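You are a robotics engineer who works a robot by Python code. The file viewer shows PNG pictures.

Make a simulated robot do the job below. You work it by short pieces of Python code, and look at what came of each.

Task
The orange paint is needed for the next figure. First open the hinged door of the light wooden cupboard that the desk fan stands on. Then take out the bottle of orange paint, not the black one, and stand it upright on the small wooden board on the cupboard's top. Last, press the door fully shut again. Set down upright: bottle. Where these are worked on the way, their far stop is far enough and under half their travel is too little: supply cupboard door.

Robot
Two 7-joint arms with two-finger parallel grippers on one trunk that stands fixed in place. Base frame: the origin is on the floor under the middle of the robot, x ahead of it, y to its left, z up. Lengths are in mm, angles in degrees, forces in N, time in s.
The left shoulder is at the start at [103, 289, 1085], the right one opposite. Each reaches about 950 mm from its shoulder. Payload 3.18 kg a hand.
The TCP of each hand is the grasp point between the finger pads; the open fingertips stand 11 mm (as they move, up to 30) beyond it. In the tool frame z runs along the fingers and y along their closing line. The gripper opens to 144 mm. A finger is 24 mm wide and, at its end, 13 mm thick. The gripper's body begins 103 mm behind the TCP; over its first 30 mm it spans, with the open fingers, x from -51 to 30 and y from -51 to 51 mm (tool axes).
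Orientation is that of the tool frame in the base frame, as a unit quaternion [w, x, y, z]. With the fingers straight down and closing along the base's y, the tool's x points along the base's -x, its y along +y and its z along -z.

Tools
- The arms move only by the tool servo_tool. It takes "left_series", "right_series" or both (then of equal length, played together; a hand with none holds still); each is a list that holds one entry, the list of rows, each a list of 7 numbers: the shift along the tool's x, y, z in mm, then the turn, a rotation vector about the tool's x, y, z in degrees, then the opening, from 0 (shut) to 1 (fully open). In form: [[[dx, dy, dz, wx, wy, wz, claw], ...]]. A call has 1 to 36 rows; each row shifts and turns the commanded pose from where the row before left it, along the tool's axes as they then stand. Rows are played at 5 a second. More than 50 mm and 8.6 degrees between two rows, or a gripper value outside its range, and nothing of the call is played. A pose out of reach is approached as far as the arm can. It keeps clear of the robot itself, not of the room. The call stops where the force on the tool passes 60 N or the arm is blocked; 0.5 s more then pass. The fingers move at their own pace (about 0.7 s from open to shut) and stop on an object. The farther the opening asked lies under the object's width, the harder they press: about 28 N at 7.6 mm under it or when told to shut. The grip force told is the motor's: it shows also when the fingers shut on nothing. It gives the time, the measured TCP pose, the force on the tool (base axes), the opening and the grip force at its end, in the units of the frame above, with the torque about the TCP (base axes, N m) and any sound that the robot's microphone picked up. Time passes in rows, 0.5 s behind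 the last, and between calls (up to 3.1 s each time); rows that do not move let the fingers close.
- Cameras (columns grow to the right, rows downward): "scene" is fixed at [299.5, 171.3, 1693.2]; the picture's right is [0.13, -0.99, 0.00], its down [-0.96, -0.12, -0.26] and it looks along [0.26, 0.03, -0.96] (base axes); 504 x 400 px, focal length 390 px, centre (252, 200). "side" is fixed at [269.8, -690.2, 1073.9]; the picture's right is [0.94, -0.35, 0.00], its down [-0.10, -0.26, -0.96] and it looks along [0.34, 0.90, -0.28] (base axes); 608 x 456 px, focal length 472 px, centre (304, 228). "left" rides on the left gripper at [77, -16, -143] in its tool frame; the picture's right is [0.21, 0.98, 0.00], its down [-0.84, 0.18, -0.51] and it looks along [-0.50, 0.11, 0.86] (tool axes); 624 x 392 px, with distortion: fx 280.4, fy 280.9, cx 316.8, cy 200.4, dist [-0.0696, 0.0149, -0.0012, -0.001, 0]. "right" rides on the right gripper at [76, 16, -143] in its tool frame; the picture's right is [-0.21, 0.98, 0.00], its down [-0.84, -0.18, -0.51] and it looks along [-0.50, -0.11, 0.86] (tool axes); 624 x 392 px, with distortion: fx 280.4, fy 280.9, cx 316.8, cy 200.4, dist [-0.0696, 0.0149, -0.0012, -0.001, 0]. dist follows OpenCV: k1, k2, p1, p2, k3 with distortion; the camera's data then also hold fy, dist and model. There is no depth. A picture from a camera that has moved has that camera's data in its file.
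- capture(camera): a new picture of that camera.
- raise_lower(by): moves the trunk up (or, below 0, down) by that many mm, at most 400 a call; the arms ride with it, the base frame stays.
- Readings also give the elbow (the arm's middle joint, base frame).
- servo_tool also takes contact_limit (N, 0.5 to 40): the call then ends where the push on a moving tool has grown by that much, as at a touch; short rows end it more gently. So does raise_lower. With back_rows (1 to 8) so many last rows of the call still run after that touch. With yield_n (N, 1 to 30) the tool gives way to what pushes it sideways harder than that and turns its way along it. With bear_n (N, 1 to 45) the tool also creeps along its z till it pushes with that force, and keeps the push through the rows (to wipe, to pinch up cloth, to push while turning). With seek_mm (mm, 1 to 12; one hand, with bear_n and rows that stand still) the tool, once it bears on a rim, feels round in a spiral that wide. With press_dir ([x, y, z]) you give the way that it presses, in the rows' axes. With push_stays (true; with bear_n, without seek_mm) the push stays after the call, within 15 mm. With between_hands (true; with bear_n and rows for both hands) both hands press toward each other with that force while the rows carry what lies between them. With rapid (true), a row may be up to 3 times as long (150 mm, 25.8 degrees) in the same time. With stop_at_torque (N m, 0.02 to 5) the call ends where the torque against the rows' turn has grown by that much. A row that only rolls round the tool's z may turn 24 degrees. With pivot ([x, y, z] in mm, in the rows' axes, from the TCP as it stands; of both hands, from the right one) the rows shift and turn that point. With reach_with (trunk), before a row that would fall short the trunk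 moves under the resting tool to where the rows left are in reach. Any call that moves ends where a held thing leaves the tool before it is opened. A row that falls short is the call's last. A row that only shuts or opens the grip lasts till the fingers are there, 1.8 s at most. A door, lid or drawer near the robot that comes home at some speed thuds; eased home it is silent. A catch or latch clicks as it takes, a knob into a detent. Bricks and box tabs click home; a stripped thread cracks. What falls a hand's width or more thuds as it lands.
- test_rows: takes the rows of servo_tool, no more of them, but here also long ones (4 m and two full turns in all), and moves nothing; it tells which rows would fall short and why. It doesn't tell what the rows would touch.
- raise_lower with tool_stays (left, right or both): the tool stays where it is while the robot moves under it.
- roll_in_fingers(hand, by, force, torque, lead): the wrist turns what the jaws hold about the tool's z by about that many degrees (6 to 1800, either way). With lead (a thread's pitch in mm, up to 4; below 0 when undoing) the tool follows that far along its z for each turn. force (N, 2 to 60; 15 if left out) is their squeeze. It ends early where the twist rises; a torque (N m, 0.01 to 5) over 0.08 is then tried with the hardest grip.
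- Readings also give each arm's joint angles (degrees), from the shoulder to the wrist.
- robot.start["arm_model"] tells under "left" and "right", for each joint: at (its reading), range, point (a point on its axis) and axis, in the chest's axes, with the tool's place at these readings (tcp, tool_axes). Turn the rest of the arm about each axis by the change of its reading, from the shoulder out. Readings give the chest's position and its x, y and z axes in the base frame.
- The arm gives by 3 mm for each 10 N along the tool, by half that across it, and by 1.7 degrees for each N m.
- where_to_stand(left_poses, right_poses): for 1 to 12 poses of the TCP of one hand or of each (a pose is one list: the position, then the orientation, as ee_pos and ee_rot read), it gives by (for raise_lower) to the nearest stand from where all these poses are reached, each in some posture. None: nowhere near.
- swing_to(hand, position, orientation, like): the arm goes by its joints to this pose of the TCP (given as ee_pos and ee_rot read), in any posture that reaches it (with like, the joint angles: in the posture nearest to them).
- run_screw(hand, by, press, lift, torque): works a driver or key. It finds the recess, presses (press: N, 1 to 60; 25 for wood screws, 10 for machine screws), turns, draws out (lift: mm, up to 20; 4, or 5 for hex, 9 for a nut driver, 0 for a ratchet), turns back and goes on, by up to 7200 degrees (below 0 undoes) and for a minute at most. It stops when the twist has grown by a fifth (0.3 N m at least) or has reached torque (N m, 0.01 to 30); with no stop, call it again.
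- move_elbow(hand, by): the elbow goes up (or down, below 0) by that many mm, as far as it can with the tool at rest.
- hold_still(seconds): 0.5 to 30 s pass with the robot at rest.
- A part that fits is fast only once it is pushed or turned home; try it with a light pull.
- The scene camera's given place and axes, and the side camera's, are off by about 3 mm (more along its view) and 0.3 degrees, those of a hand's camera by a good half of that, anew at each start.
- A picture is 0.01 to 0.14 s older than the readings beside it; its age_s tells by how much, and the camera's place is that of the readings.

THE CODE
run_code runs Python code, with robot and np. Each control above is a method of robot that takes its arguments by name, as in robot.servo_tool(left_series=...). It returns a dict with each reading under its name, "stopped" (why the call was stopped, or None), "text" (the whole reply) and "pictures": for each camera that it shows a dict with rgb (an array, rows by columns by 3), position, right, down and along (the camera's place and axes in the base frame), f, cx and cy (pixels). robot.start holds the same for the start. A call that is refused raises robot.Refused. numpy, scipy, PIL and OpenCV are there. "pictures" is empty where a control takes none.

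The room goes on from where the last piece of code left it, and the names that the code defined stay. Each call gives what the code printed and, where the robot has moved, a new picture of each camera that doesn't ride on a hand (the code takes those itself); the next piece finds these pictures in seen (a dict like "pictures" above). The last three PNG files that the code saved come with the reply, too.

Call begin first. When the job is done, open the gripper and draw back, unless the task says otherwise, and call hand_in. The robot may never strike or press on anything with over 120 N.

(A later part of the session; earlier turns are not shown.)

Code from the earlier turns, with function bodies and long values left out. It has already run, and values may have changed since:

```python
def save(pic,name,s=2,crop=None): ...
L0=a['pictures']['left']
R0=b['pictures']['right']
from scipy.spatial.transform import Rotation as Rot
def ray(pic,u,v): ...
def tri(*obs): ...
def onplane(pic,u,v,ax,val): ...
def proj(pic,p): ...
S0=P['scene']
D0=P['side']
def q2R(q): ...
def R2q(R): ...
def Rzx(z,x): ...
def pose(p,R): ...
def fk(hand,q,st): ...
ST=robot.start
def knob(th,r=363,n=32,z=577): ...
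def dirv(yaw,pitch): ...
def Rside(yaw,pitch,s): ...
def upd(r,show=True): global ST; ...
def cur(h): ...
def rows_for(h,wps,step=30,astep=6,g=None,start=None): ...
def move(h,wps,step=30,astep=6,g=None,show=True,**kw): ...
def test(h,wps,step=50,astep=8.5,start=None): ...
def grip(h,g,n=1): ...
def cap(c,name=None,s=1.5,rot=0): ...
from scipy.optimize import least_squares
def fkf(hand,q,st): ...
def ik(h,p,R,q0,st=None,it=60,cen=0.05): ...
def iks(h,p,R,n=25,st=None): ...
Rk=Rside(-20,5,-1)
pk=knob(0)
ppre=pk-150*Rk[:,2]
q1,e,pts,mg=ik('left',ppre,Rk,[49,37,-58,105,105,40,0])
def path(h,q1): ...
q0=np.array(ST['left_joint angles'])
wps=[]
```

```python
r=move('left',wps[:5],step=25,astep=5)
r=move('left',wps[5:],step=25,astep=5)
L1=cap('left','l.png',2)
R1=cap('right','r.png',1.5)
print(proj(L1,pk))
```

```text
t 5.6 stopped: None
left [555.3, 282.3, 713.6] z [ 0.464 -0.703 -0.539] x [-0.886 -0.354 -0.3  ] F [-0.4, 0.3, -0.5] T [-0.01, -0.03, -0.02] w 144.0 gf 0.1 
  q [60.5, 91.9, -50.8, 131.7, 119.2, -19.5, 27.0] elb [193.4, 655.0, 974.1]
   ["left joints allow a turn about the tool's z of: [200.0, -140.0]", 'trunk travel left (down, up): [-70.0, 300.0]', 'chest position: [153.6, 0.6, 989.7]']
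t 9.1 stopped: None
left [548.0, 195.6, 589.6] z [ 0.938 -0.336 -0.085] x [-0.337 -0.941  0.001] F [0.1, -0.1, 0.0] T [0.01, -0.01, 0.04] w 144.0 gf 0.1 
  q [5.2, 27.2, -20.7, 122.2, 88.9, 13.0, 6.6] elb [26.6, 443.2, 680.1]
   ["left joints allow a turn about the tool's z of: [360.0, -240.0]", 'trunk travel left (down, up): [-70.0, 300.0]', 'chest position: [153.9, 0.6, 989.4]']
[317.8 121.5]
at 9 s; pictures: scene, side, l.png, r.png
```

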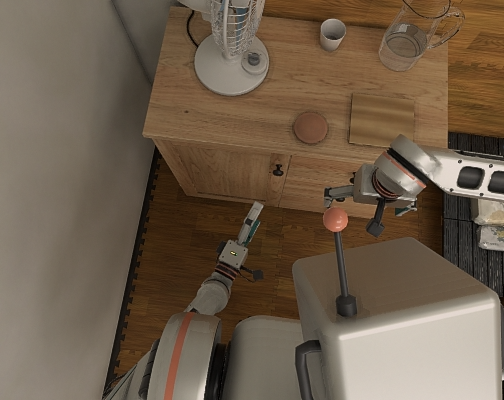

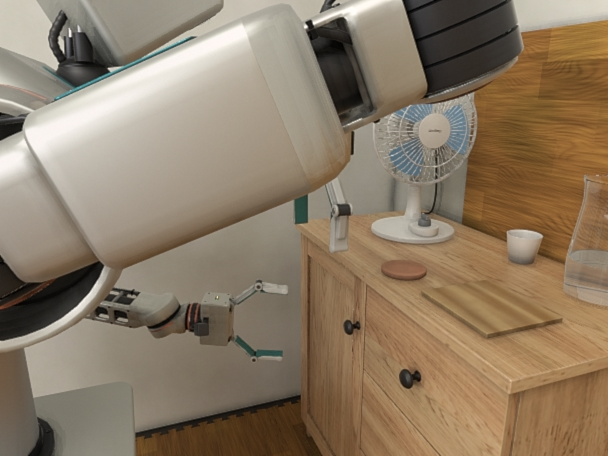

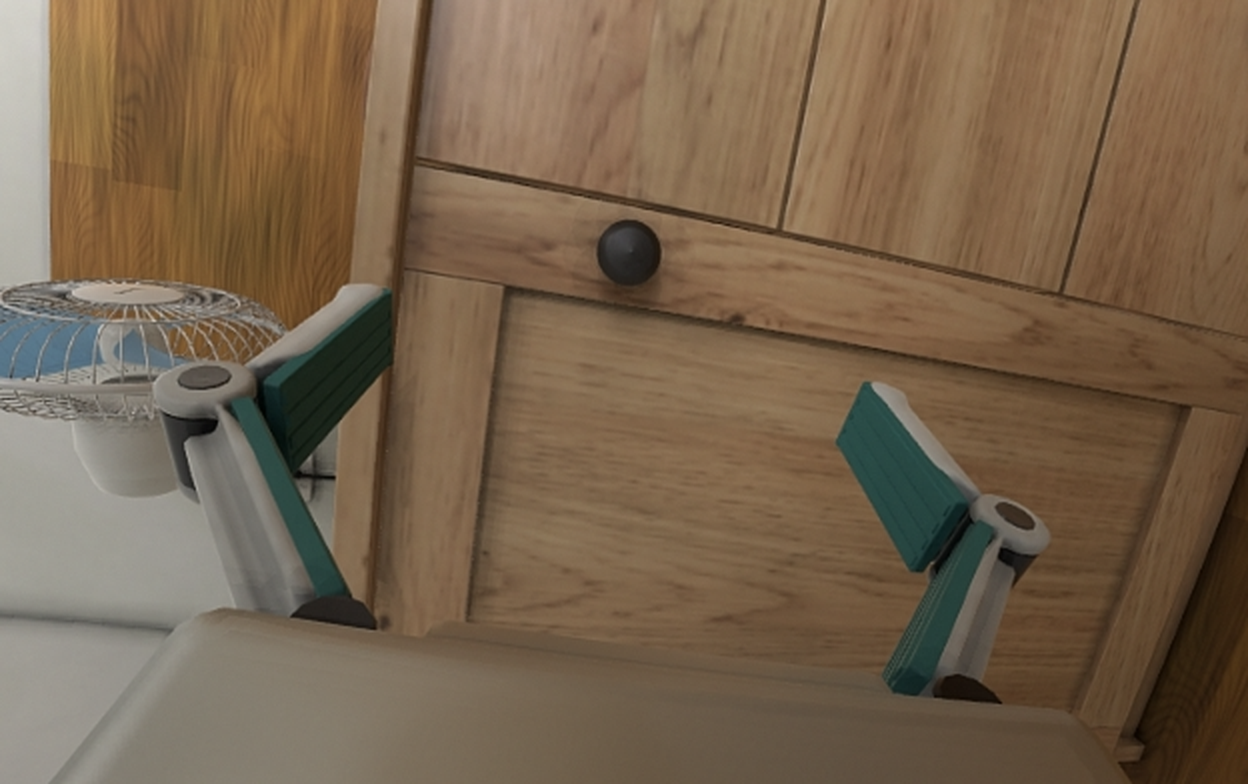

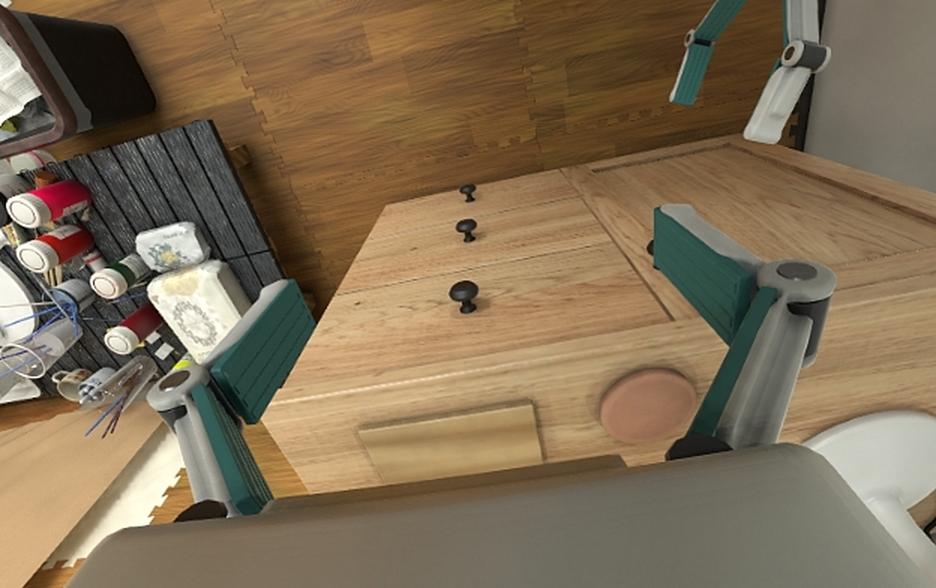

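```python
print(tri((D0,698/2,655/2),(R0,634/1.5,217/1.5),(L1,629/2,252/2)))
print(tri((D0,698/2,655/2),(L1,629/2,252/2)))
print(tri((R0,634/1.5,217/1.5),(L1,629/2,252/2)))
pk=tri((D0,698/2,655/2),(R0,634/1.5,217/1.5),(L1,629/2,252/2))[0]
r=move('left',[(pk-65*Rk[:,2],Rk)],step=20,g=0.42)
L2=cap('left','l.png',2)
print(proj(L2,pk)*2)
```

```text
(array([687.6, 147.7, 577.5]), [2.5, 2.8, 3.5])
(array([690.6, 149.1, 577.4]), [2.3, 2.3])
(array([684.7, 148.2, 579.4]), [2.5, 2.5])
t 10.7 stopped: None
left [626.6, 170.3, 583.9] z [ 0.936 -0.339 -0.091] x [-0.34  -0.94   0.005] F [-0.1, 0.8, -0.8] T [-0.01, -0.01, -0.01] w 60.2 gf 0.0 
  q [22.4, 28.7, -30.3, 114.0, 109.4, 19.8, -11.4] elb [119.4, 451.4, 651.6]
   ["left joints allow a turn about the tool's z of: [170.0, -240.0]", 'trunk travel left (down, up): [-70.0, 300.0]', 'chest position: [153.9, 0.6, 989.3]']
[635.4 299. ]
at 11 s; pictures: scene, side, l.png
```

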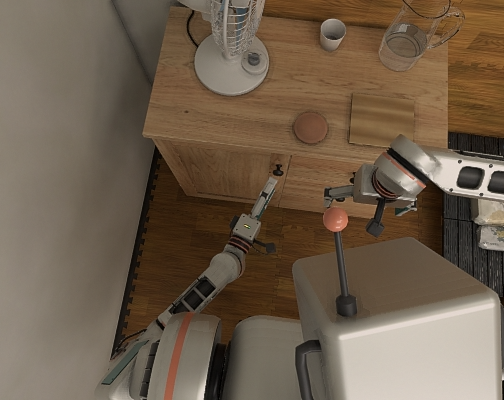

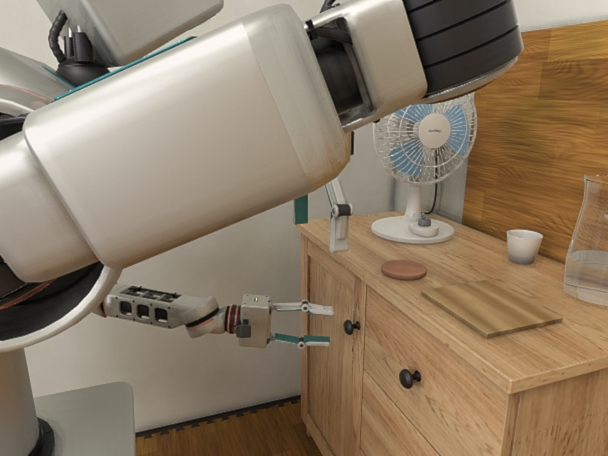

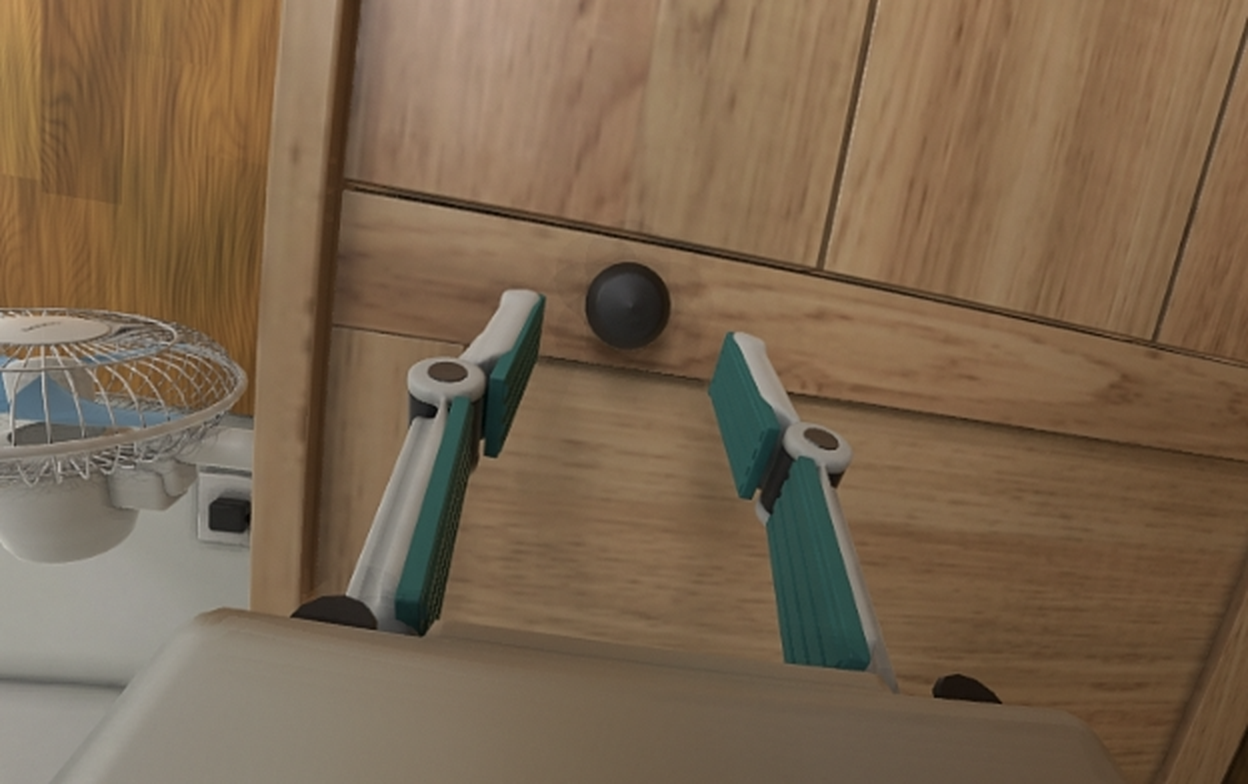

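```python
print('knob',tri((D0,698/2,655/2),(R0,634/1.5,217/1.5),(L1,629/2,252/2),(L2,627.5/2,305/2)))
print('knob L1L2',tri((L1,629/2,252/2),(L2,627.5/2,305/2)))
print('door top right',tri((L1,415/2,160/2),(L2,344/2,184/2),(D0,733/2,570/2)))
print('drawer gap',tri((L1,780/2,232/2),(L2,821/2,270/2),(D0,280+418/5,200+848/5)))
print('drawer gap2',tri((L1,1062/2,293/2),(L2,1155/2,343/2),(D0,280+402/5,200+1240/5)))
p,R=cur('left')
def totool(pic,u,v,ax,val):
    o,d=ray(pic,u,v);o=R.T@(o-p);d=R.T@d;return (o+d*(val-o[ax])/d[ax]).round(1)
for u,v in [(545,295),(733,333),(492,377),(767,428)]: print(totool(L2,u/2,v/2,0,12))
for x in (712,718,724):
    print(x,'left edge',onplane(S0,130+130/6,120+108/6,0,x),onplane(D0,280+105/5,200+170/5,0,x),onplane(L0,478/1.5,414/1.5,0,x),'bottom',onplane(S0,130+340/6,120+452/6,0,x))
save(seen['side'],'a.png',6,(280,280,380,370))
```

```text
knob (array([687.6, 148.4, 578.2]), [3.3, 3.5, 2.5, 2.8])
knob L1L2 (array([686.9, 150.4, 580.1]), [0.1, 0.1])
door top right (array([710.5, 120.3, 692.2]), [3.9, 4.2, 8.0])
drawer gap (array([715.7, 119.1, 487.1]), [2.7, 2.0, 4.6])
drawer gap2 (array([716.3, 118.5, 276.7]), [2.2, 1.6, 3.4])
[ 12.  -30.4  21.1]
[12.  29.8 20.7]
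[ 12.  -34.5 -34.1]
[ 12.   29.5 -34.4]
712 left edge [712.  504.6 696.6] [712.  510.6 684. ] [712.  520.2 686.4] bottom [712.  500.2 123.5]
718 left edge [718.  509.5 682.1] [718.  526.9 678.7] [718.  521.5 680.4] bottom [718.  505.  100.6]
724 left edge [724.  514.3 667.6] [724.  543.1 673.4] [724.  522.9 674.3] bottom [724.  509.8  77.8]
at 11 s; pictures: a.png
```

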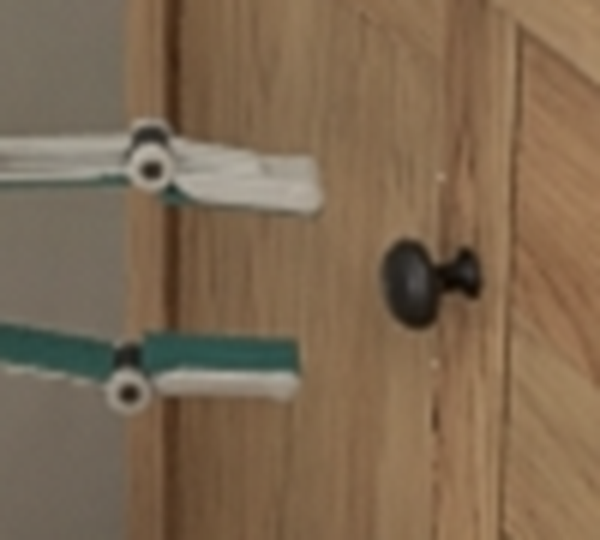

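```python
pk=np.array([687.5,149.8,579.5])
Rk=Rside(-20,3,-1)
r=move('left',[(pk-9*Rk[:,2],Rk)],step=10,contact_limit=6)
L3=cap('left','l.png',2)
p,R=cur('left');print(R.T@(pk-p),proj(L3,pk)*2)
save(cap('side'),'a.png',6,(280,280,380,370))
```

```text
t 13.4 stopped: None
left [679.4, 152.5, 580.4] z [ 0.936 -0.348 -0.054] x [-0.349 -0.937 -0.005] F [0.0, -0.1, -0.8] T [0.01, -0.01, -0.04] w 60.2 gf 0.0 
  q [30.2, 23.7, -30.8, 105.5, 107.5, 15.9, -8.3] elb [162.5, 422.4, 634.0]
   ["left joints allow a turn about the tool's z of: [180.0, -240.0]", 'trunk travel left (down, up): [-70.0, 300.0]', 'chest position: [154.0, 0.6, 989.3]']
[-0.28886985  0.44240186  8.56917935] [637.2 366.8]
at 13 s; pictures: scene, side, l.png, a.png
```

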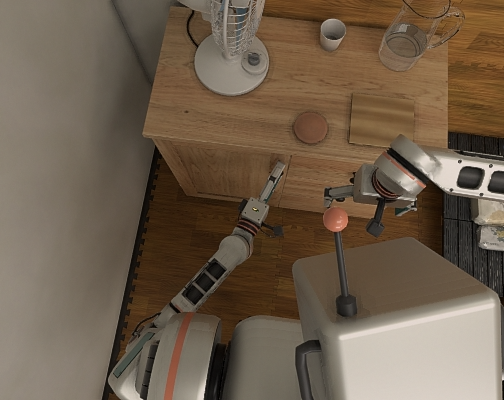

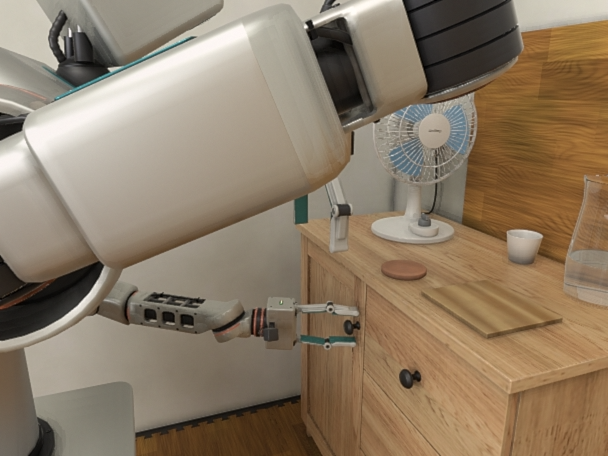

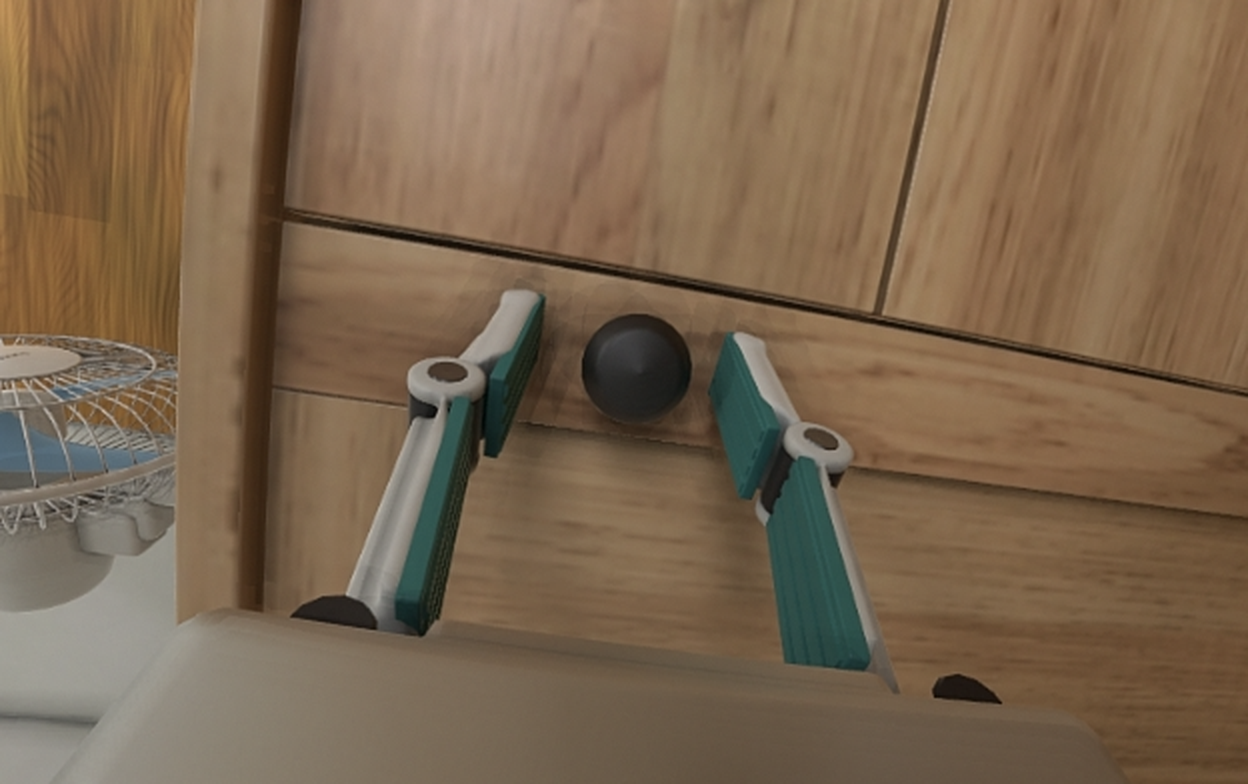

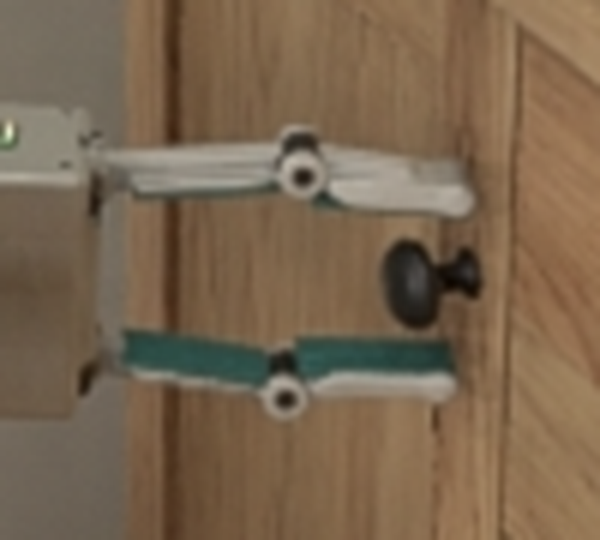

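```python
r=grip('left',0.0,2)
p,R=cur('left');KP=[p.copy()];off=pk-p
r=move('left',[(p+[-40,-1,0],R)],step=5,yield_n=5)
KP.append(cur('left')[0])
L4=cap('left','l.png',1.5)
```

```text
t 14.7 stopped: None
left [680.7, 153.4, 578.7] z [ 0.937 -0.346 -0.05 ] x [-0.347 -0.938 -0.007] F [-1.6, 0.8, -1.8] T [0.01, 0.09, 0.02] w 33.5 gf 27.6 
  q [29.6, 22.7, -29.9, 105.2, 105.8, 14.7, -7.0] elb [158.8, 415.3, 632.9]
   ["left joints allow a turn about the tool's z of: [170.0, -240.0]", 'trunk travel left (down, up): [-70.0, 300.0]', 'chest position: [154.1, 1.3, 988.4]']
t 17.0 stopped: None
left [644.4, 156.3, 578.2] z [ 0.939 -0.342 -0.016] x [-0.343 -0.939 -0.02 ] F [6.6, 7.3, -4.5] T [-0.04, 0.01, 0.05] w 33.2 gf 27.9 
  q [22.0, 19.7, -25.1, 107.8, 82.2, 10.7, 12.7] elb [112.7, 398.0, 633.3]
   ["left joints allow a turn about the tool's z of: [330.0, -160.0]", 'trunk travel left (down, up): [-70.0, 300.0]', 'chest position: [154.3, 1.7, 988.5]']
at 17 s; pictures: scene, side, l.png
```

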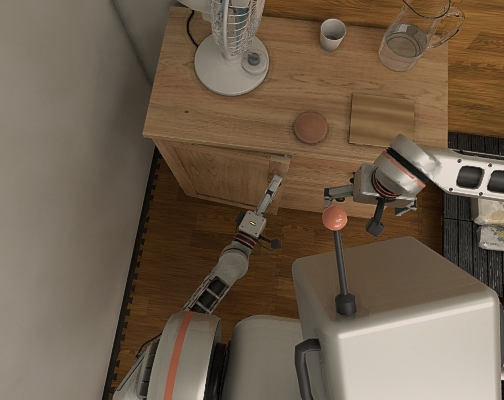

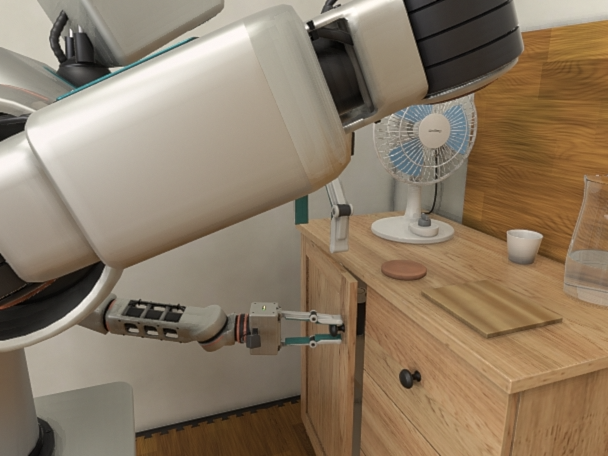

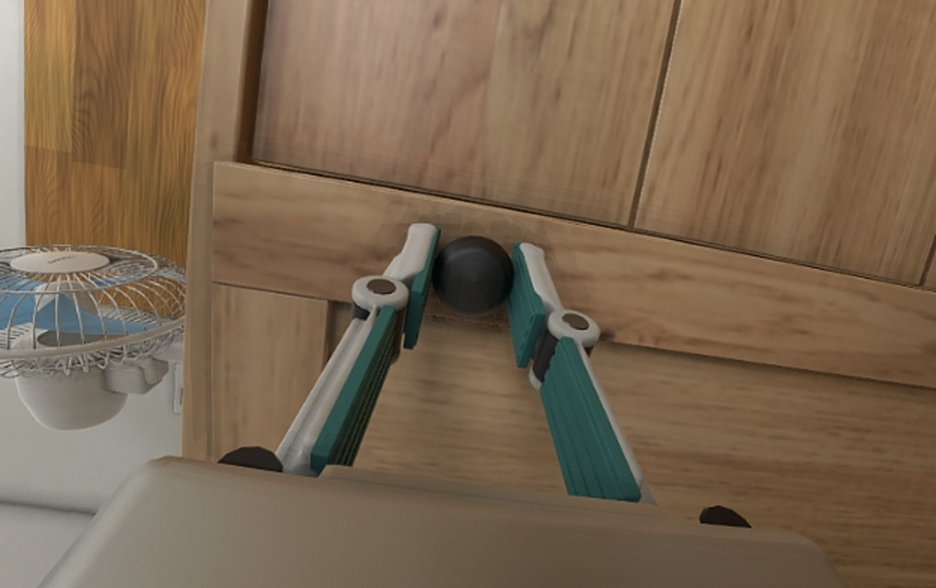

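```python
H=np.array([717.,510.])
def arcpt(p,R,dth):
    k=p+7*R[:,2];v=k[:2]-H;t=-np.radians(dth);c,s=np.cos(t),np.sin(t)
    return np.array([H[0]+c*v[0]-s*v[1],H[1]+s*v[0]+c*v[1],578.5])-7*R[:,2]
def ang():
    p,R=cur('left');v=(p+7*R[:,2])[:2]-H;return np.degrees(np.arctan2(-v[0],-v[1]))-4.7,np.linalg.norm(v)
p,R=cur('left');print(ang())
test('left',[(arcpt(p,Rk,d),Rk) for d in range(7,85,7)])
test('left',[(arcpt(p,Rk,d),Rside(-20-min(d,30)/3+max(0,d-50)/2,3,-1)) for d in range(7,85,7)])
```

```text
(np.float64(5.803953979666718), np.float64(362.166017717022))
12 every row is in reach
12 every row is in reach
at 17 s; pictures: scene, side
```

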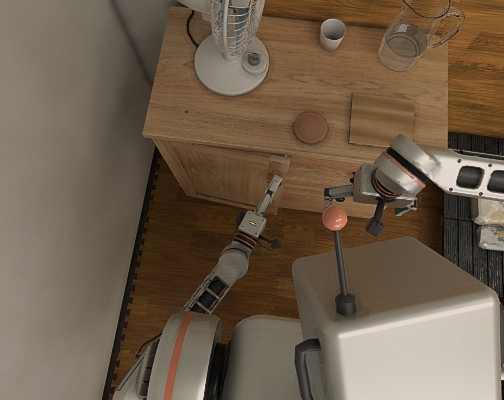

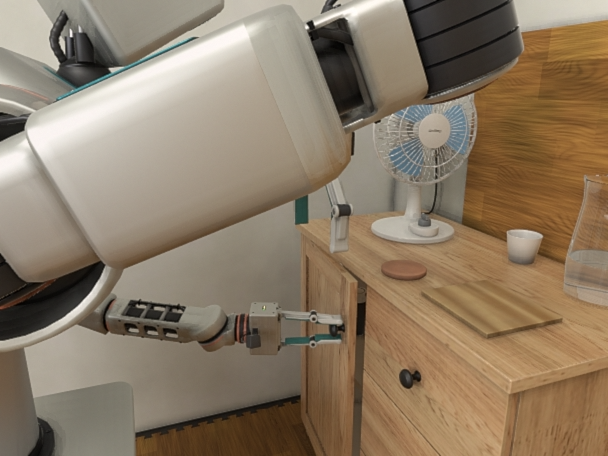

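```python
def pull(d,Rt,**kw):
    p,R=cur('left')
    r=move('left',[(arcpt(p,Rt,d),Rt)],step=8,yield_n=5,**kw)
    KP.append(cur('left')[0]);print('angle,r',np.round(ang(),1))
    return r['stopped'] is None and r['left_grip_width']>30 and np.linalg.norm(r['left_contact_force'])<22
for yaw in (-23,-26,-29):
    if not pull(10,Rside(yaw,3,-1)): break
L5=cap('left','l.png',1.5)
```

```text
t 19.2 stopped: None
left [581.4, 172.5, 577.8] z [ 0.906 -0.422 -0.03 ] x [-0.422 -0.907 -0.006] F [1.1, 2.4, -0.3] T [0.05, -0.33, -0.14] w 33.2 gf 28.0 
  q [17.0, 33.5, -30.8, 114.4, 72.0, 18.5, 26.2] elb [93.3, 477.9, 671.6]
   ["left joints allow a turn about the tool's z of: [340.0, -150.0]", 'trunk travel left (down, up): [-70.0, 300.0]', 'chest position: [153.8, 1.4, 988.7]']
angle,r [ 16.1 364.2]
t 21.3 stopped: None
left [522.7, 200.4, 579.2] z [ 0.887 -0.459 -0.042] x [-0.46  -0.888 -0.007] F [-0.1, -0.5, -2.2] T [0.04, -0.39, -0.15] w 33.2 gf 27.4 
  q [10.5, 44.3, -33.3, 118.9, 62.5, 27.6, 34.1] elb [75.5, 528.6, 721.1]
   ["left joints allow a turn about the tool's z of: [330.0, -150.0]", 'trunk travel left (down, up): [-70.0, 300.0]', 'chest position: [153.8, 1.3, 988.6]']
angle,r [ 26.3 365. ]
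t 23.4 stopped: None
left [470.8, 236.0, 579.1] z [ 0.878 -0.477 -0.049] x [-0.478 -0.879 -0.001] F [-1.2, -2.3, -2.2] T [0.05, -0.37, -0.18] w 33.2 gf 27.7 
  q [3.0, 54.3, -34.0, 120.9, 53.2, 38.6, 40.4] elb [68.1, 573.2, 771.8]
   ["left joints allow a turn about the tool's z of: [20.0, -150.0]", 'trunk travel left (down, up): [-70.0, 300.0]', 'chest position: [153.7, 1.3, 988.7]']
angle,r [ 36.2 366.8]
at 23 s; pictures: scene, side, l.png
```

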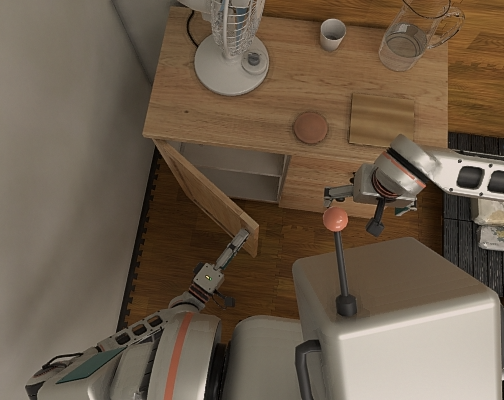

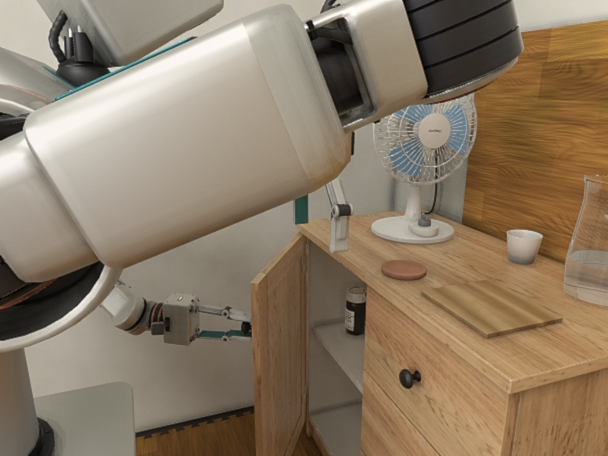

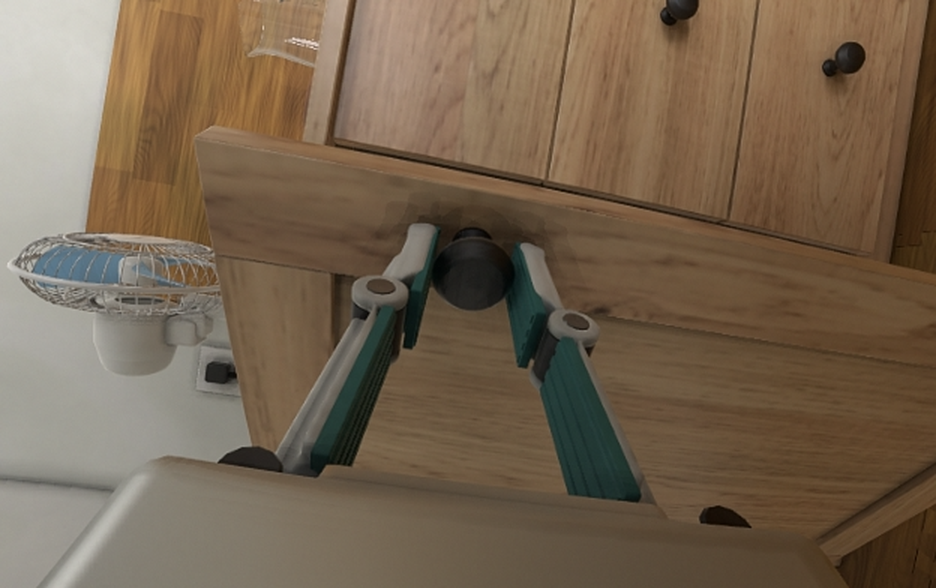

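```python
H=np.array([724.,512.])
print(ang())
for yaw in (-29,-27,-22):
    if not pull(10,Rside(yaw,3,-1)): break
L6=cap('left','l.png',1.5)
print(fkf('left',ST['left_joint angles'],ST)[2].round(0))
```

```text
(np.float64(36.79065120308144), np.float64(372.917897774046))
t 25.7 stopped: None
left [423.7, 282.8, 578.1] z [ 0.876 -0.481 -0.032] x [-0.482 -0.876 -0.009] F [-2.9, -2.6, -0.8] T [0.02, -0.26, -0.2] w 33.2 gf 27.9 
  q [-5.5, 62.3, -33.2, 119.3, 42.7, 53.0, 43.9] elb [67.4, 603.2, 823.3]
   ["left joints allow a turn about the tool's z of: [310.0, -140.0]", 'trunk travel left (down, up): [-70.0, 300.0]', 'chest position: [153.6, 1.2, 988.7]']
angle,r [ 47. 375.]
t 28.0 stopped: None
left [385.7, 335.5, 578.9] z [ 0.898 -0.437 -0.043] x [-0.437 -0.899  0.003] F [-1.3, -0.6, -1.1] T [0.02, -0.4, -0.19] w 33.2 gf 27.1 
  q [-15.7, 68.2, -29.9, 117.3, 38.8, 66.5, 43.0] elb [67.2, 622.7, 861.7]
   ["left joints allow a turn about the tool's z of: [310.0, -140.0]", 'trunk travel left (down, up): [-70.0, 300.0]', 'chest position: [153.7, 1.4, 988.7]']
angle,r [ 56.9 377.5]
t 30.4 stopped: None
left [357.5, 396.3, 578.1] z [ 0.936 -0.349 -0.04 ] x [-0.349 -0.937 -0.002] F [-3.0, -0.6, -2.9] T [-0.14, -0.36, -0.13] w 33.2 gf 27.9 
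  q [-24.6, 71.1, -26.3, 113.5, 36.3, 80.0, 40.5] elb [67.2, 627.0, 887.5]
   ["left joints allow a turn about the tool's z of: [300.0, -140.0]", 'trunk travel left (down, up): [-70.0, 300.0]', 'chest position: [153.7, 1.5, 988.7]']
angle,r [ 67.1 378.8]
[[170. 217. 977.]
 [170. 290. 977.]
 [139. 393. 959.]
 [ 70. 630. 888.]
 [ 82. 601. 781.]
 [124. 484. 588.]
 [175. 465. 586.]]
at 30 s; pictures: scene, side, l.png
```

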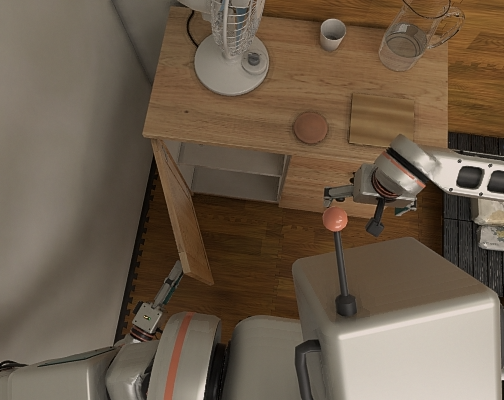

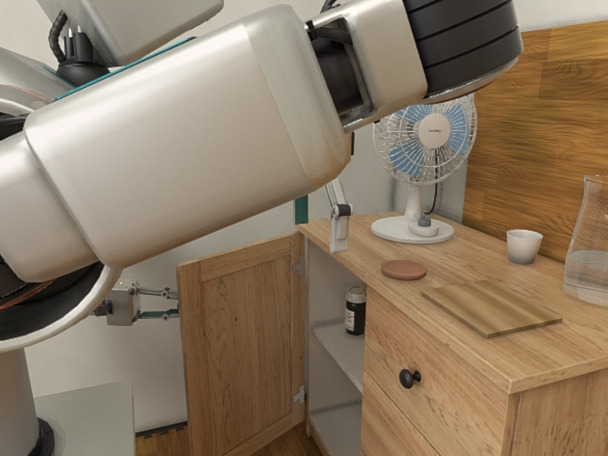

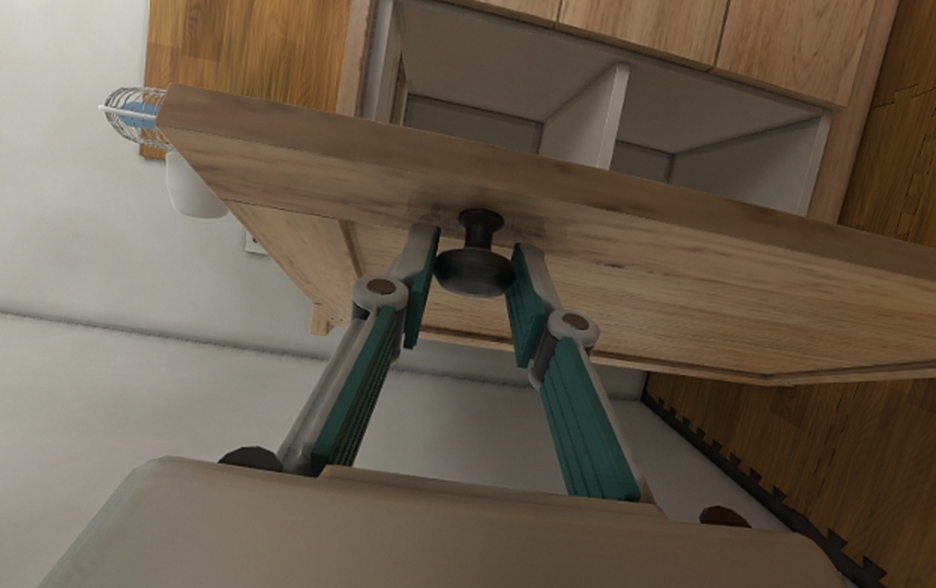

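```python
print('wall',onplane(L6,645/1.5,385/1.5,2,0),onplane(L6,835/1.5,545/1.5,2,0))
K=np.array(KP)[:,:2]
f=least_squares(lambda c:np.linalg.norm(K-c[:2],axis=1)-c[2],[724,512,370]);print(f.x,f.fun.round(1))
H=np.array([728.,520.])
for d,yaw in ((9,-17),(9,-12)):
    if not pull(d,Rside(yaw,3,-1)): break
L7=cap('left','l.png',1.5)
print(fkf('left',ST['left_joint angles'],ST)[2].round(0))
```

```text
wall [1132.4  676.7    0. ] [599.1 692.8   0. ]
[705.26453294 521.26620994 369.42180483] [-0.7  0.6  0.7 -0.3 -0.2 -0.4  0.2  0.1]
t 32.5 stopped: None
left [341.5, 452.7, 578.0] z [ 0.958 -0.285 -0.044] x [-0.285 -0.958  0.   ] F [-2.8, -1.3, -6.3] T [0.0, -0.32, -0.2] w 33.2 gf 27.9 
  q [-31.1, 74.4, -23.3, 108.8, 35.1, 90.8, 40.7] elb [77.2, 635.7, 906.0]
   ["left joints allow a turn about the tool's z of: [300.0, -140.0]", 'trunk travel left (down, up): [-70.0, 300.0]', 'chest position: [153.7, 1.7, 988.7]']
angle,r [ 75.  386.1]
t 34.6 stopped: None
left [334.8, 512.9, 578.1] z [ 0.98  -0.193 -0.052] x [-0.193 -0.981  0.005] F [-0.4, 0.0, -1.1] T [0.1, -0.26, -0.24] w 33.2 gf 27.8 
  q [-35.7, 76.8, -20.9, 104.2, 37.0, 99.4, 41.7] elb [90.6, 642.1, 920.7]
   ["left joints allow a turn about the tool's z of: [310.0, -130.0]", 'trunk travel left (down, up): [-70.0, 300.0]', 'chest position: [153.7, 1.5, 988.7]']
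angle,r [ 84.  386.4]
[[170. 217. 977.]
 [170. 290. 977.]
 [146. 396. 969.]
 [ 90. 642. 919.]
 [ 85. 637. 808.]
 [ 89. 564. 591.]
 [143. 553. 588.]]
at 35 s; pictures: scene, side, l.png
```

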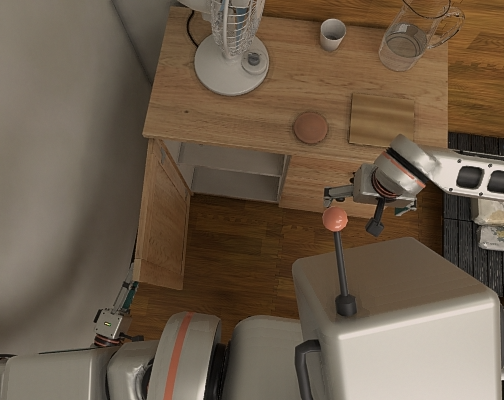

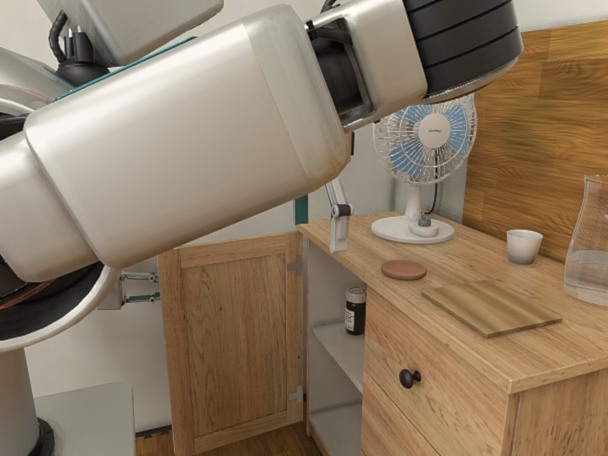

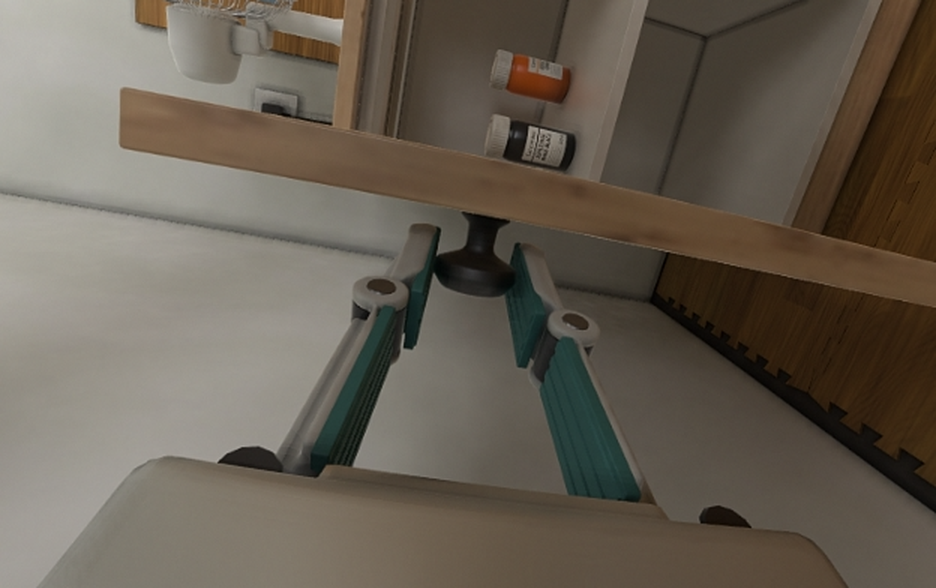

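```python
H=np.array([712.,520.]);print(ang())
for d,yaw in ((3,-9),(3,-6),(3,-4),(3,-2),(3,-1)):
    p,R=cur('left');Rt=Rside(yaw,3,-1)
    r=move('left',[(arcpt(p,Rt,d),Rt)],step=5,contact_limit=7)
    KP.append(cur('left')[0]);print('angle,r',np.round(ang(),1))
    if r['stopped'] or np.linalg.norm(r['left_contact_force'])>10: break
L8=cap('left','l.png',1.5)
print(fkf('left',ST['left_joint angles'],ST)[2].round(0))
```

```text
(np.float64(83.99275640797946), np.float64(370.4375871141062))
t 35.9 stopped: None
left [334.2, 532.6, 578.2] z [ 0.985 -0.162 -0.053] x [-0.162 -0.987  0.005] F [-1.4, -0.6, -6.6] T [0.15, -0.18, -0.23] w 33.2 gf 27.8 
  q [-36.9, 77.5, -20.2, 102.7, 38.1, 101.6, 42.1] elb [90.5, 639.3, 920.4]
   ["left joints allow a turn about the tool's z of: [310.0, -130.0]", 'trunk travel left (down, up): [-70.0, 300.0]', 'chest position: [153.8, 1.8, 988.6]']
angle,r [ 87.1 371.1]
t 37.2 stopped: None
left [334.6, 555.0, 578.7] z [ 0.993 -0.101 -0.057] x [-0.101 -0.995 -0.002] F [-1.9, 0.3, -11.3] T [0.15, -0.07, -0.18] w 33.2 gf 27.6 
  q [-37.9, 77.8, -19.4, 102.2, 40.7, 103.4, 41.6] elb [94.2, 643.8, 924.8]
   ["left joints allow a turn about the tool's z of: [310.0, -130.0]", 'trunk travel left (down, up): [-70.0, 300.0]', 'chest position: [152.8, 1.8, 989.3]']
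angle,r [ 90.6 372. ]
[[169. 217. 977.]
 [169. 290. 977.]
 [147. 397. 971.]
 [ 93. 644. 924.]
 [ 86. 644. 813.]
 [ 85. 581. 593.]
 [140. 575. 590.]]
at 37 s; pictures: scene, side, l.png
```

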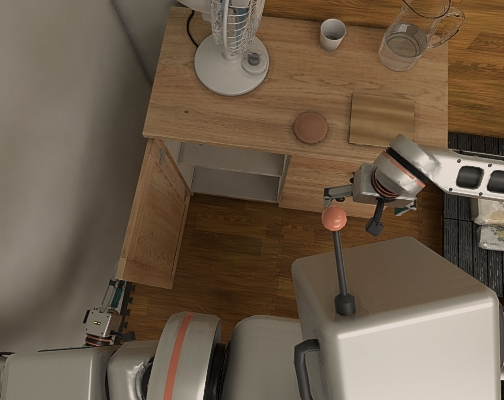

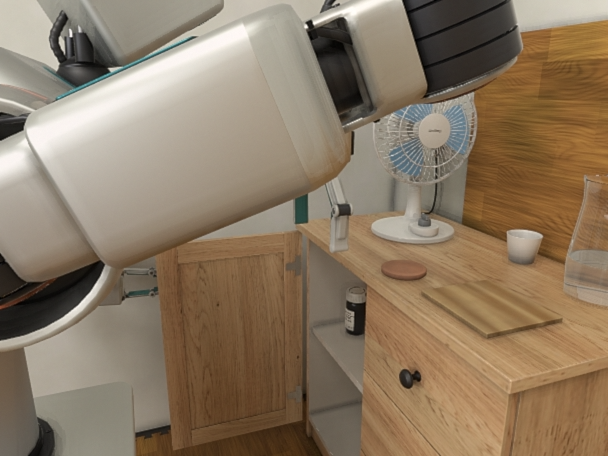

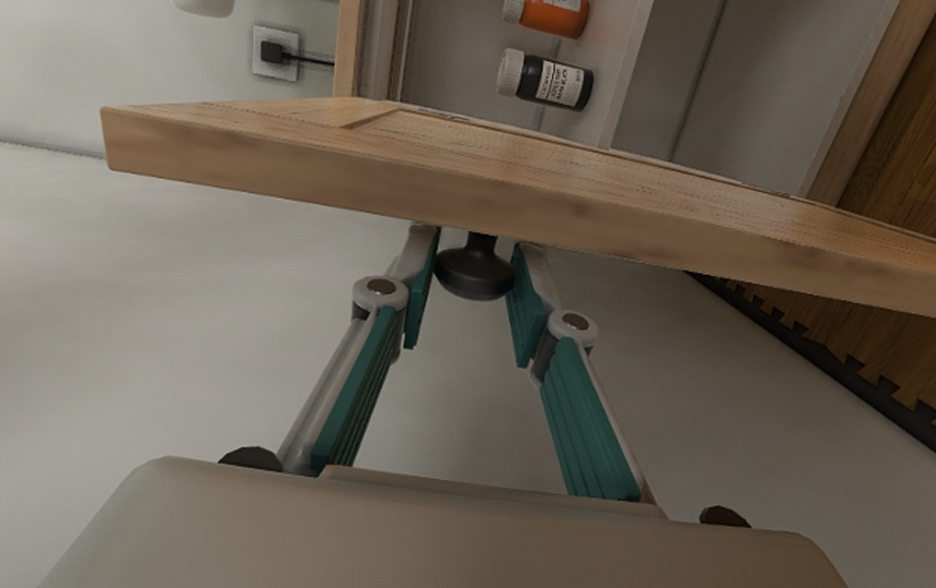

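```python
p,R=cur('left');r=move('left',[(p+[-0.3,0,-2],R)])
for d,yaw in ((3,-5),(3,-4),(3,-4)):
    p,R=cur('left');Rt=Rot.from_euler('z',yaw-np.degrees(np.arctan2(R[1,2],R[0,2])),degrees=True).as_matrix()@R
    t=arcpt(p,Rt,d);t[2]=p[2]
    r=move('left',[(t,Rt)],step=5,contact_limit=6)
    KP.append(cur('left')[0]);print('angle,r',np.round(ang(),1))
    if r['stopped'] or np.linalg.norm(r['left_contact_force'])>10: break
L9=cap('left','l.png',1.5)
print(fkf('left',ST['left_joint angles'],ST)[2].round(0))
```

```text
t 37.7 stopped: None
left [335.4, 553.3, 579.3] z [ 0.994 -0.1   -0.054] x [-0.1   -0.995 -0.001] F [-3.9, 0.6, -4.3] T [0.07, -0.16, -0.15] w 33.2 gf 26.9 
  q [-37.6, 77.5, -19.5, 102.2, 40.9, 103.1, 41.6] elb [92.9, 643.6, 926.2]
   ["left joints allow a turn about the tool's z of: [310.0, -130.0]", 'trunk travel left (down, up): [-70.0, 300.0]', 'chest position: [152.3, 1.3, 989.6]']
t 39.0 stopped: None
left [336.6, 572.7, 578.9] z [ 0.995 -0.085 -0.053] x [-0.085 -0.996  0.001] F [-1.5, -0.5, -1.3] T [0.13, -0.15, -0.19] w 33.2 gf 27.1 
  q [-38.0, 78.3, -19.1, 100.1, 41.5, 104.6, 43.3] elb [98.4, 642.2, 925.5]
   ["left joints allow a turn about the tool's z of: [310.0, -130.0]", 'trunk travel left (down, up): [-70.0, 300.0]', 'chest position: [152.5, 1.3, 989.5]']
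angle,r [ 93.3 372.1]
t 40.9 stopped: None
left [340.7, 591.8, 578.7] z [ 0.996 -0.068 -0.052] x [-0.068 -0.998 -0.   ] F [0.4, 0.2, 0.7] T [0.26, -0.23, -0.1] w 33.2 gf 28.3 
  q [-37.8, 78.9, -18.8, 97.8, 42.5, 105.6, 45.2] elb [99.1, 645.0, 927.7]
   ["left joints allow a turn about the tool's z of: [310.0, -130.0]", 'trunk travel left (down, up): [-70.0, 300.0]', 'chest position: [152.9, -0.3, 989.4]']
angle,r [ 96.4 371.2]
t 42.2 stopped: None
left [344.8, 609.4, 578.5] z [ 0.996 -0.071 -0.051] x [-0.071 -0.997  0.001] F [-0.1, -0.9, 4.0] T [0.18, -0.2, -0.17] w 33.2 gf 27.9 
  q [-37.4, 79.8, -18.9, 95.0, 42.7, 106.3, 48.1] elb [105.0, 645.3, 929.7]
   ["left joints allow a turn about the tool's z of: [310.0, -130.0]", 'trunk travel left (down, up): [-70.0, 300.0]', 'chest position: [152.7, -0.6, 989.4]']
angle,r [ 99.2 371. ]
[[169. 215. 978.]
 [169. 288. 978.]
 [150. 395. 972.]
 [106. 644. 928.]
 [ 99. 660. 817.]
 [ 94. 627. 591.]
 [149. 623. 589.]]
at 42 s; pictures: scene, side, l.png
```

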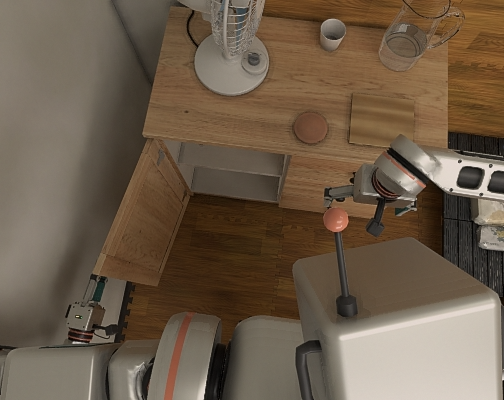

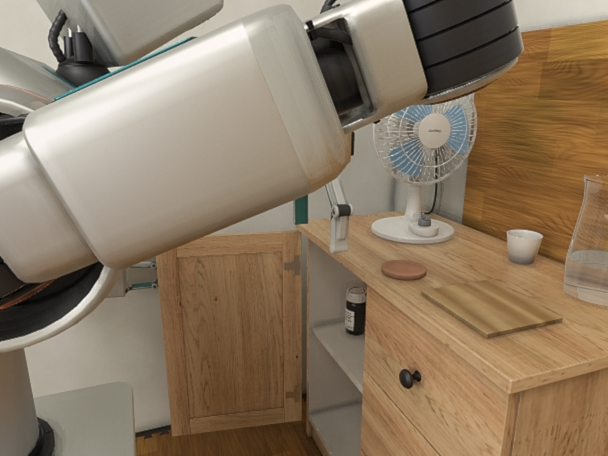

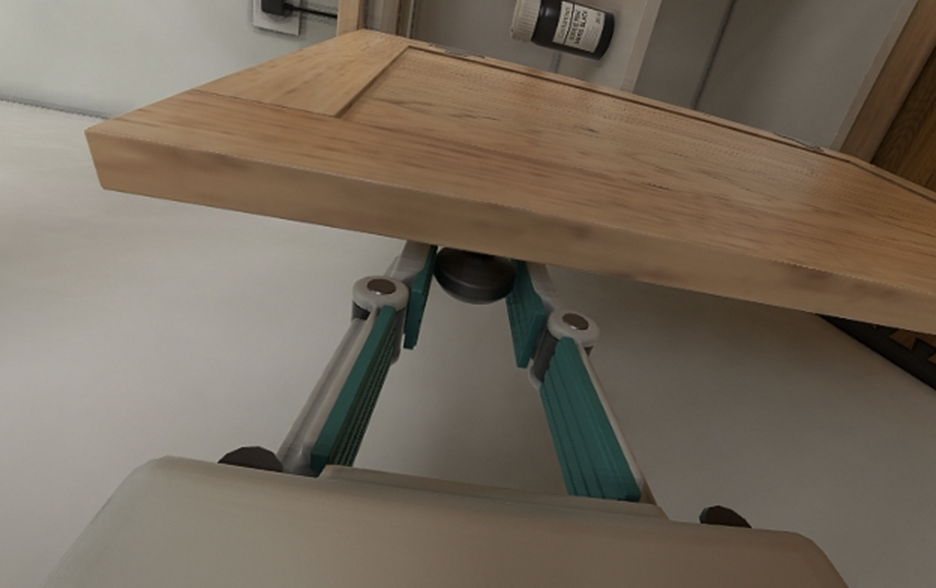

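```python
p,R=cur('left');t=arcpt(p,R,-7);t[2]=p[2]+0.5
r=move('left',[(t,R)],step=6,yield_n=5);print(ang())
PK_open,RK_open=cur('left');QK_open=ST['left_joint angles']
r=grip('left',0.42,2)
p,R=cur('left')
test('left',[(p-80*R[:,2],R),(p-80*R[:,2]+[0,-130,0],Rside(-20,10,-1))])
r=move('left',[(p-80*R[:,2],R)],step=10,contact_limit=8)
L10=cap('left','l.png',1.5)
```

```text
t 44.6 stopped: None
left [335.7, 565.4, 577.4] z [ 0.997 -0.06  -0.042] x [-0.06  -0.998  0.001] F [-1.0, 0.0, 0.0] T [-0.04, -0.28, 0.15] w 32.6 gf 27.8 
  q [-36.9, 76.5, -19.2, 101.2, 41.9, 103.7, 42.3] elb [88.3, 640.2, 918.9]
   ["left joints allow a turn about the tool's z of: [310.0, -130.0]", 'trunk travel left (down, up): [-70.0, 300.0]', 'chest position: [152.9, -0.3, 989.3]']
(np.float64(92.24397909156056), np.float64(372.0478185527497))
t 45.3 stopped: None
left [335.8, 565.2, 577.6] z [ 0.997 -0.058 -0.046] x [-0.058 -0.998  0.003] F [-0.8, -0.5, 0.1] T [0.03, 0.0, 0.0] w 60.4 gf 0.0 
  q [-37.5, 77.1, -19.1, 101.6, 42.4, 103.8, 42.1] elb [91.4, 639.0, 923.5]
   ["left joints allow a turn about the tool's z of: [310.0, -130.0]", 'trunk travel left (down, up): [-70.0, 300.0]', 'chest position: [152.9, -0.3, 989.3]']
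5 every row is in reach
t 49.0 stopped: None
left [256.2, 570.8, 583.4] z [ 0.997 -0.06  -0.052] x [-0.06  -0.998  0.004] F [0.0, -0.3, -0.2] T [0.02, 0.01, 0.01] w 60.4 gf 0.1 
  q [-44.2, 71.4, -19.0, 97.1, 31.0, 112.7, 40.2] elb [51.7, 631.5, 927.6]
   ["left joints allow a turn about the tool's z of: [300.0, -140.0]", 'trunk travel left (down, up): [-70.0, 300.0]', 'chest position: [152.9, -0.3, 989.3]']
at 49 s; pictures: scene, side, l.png
```

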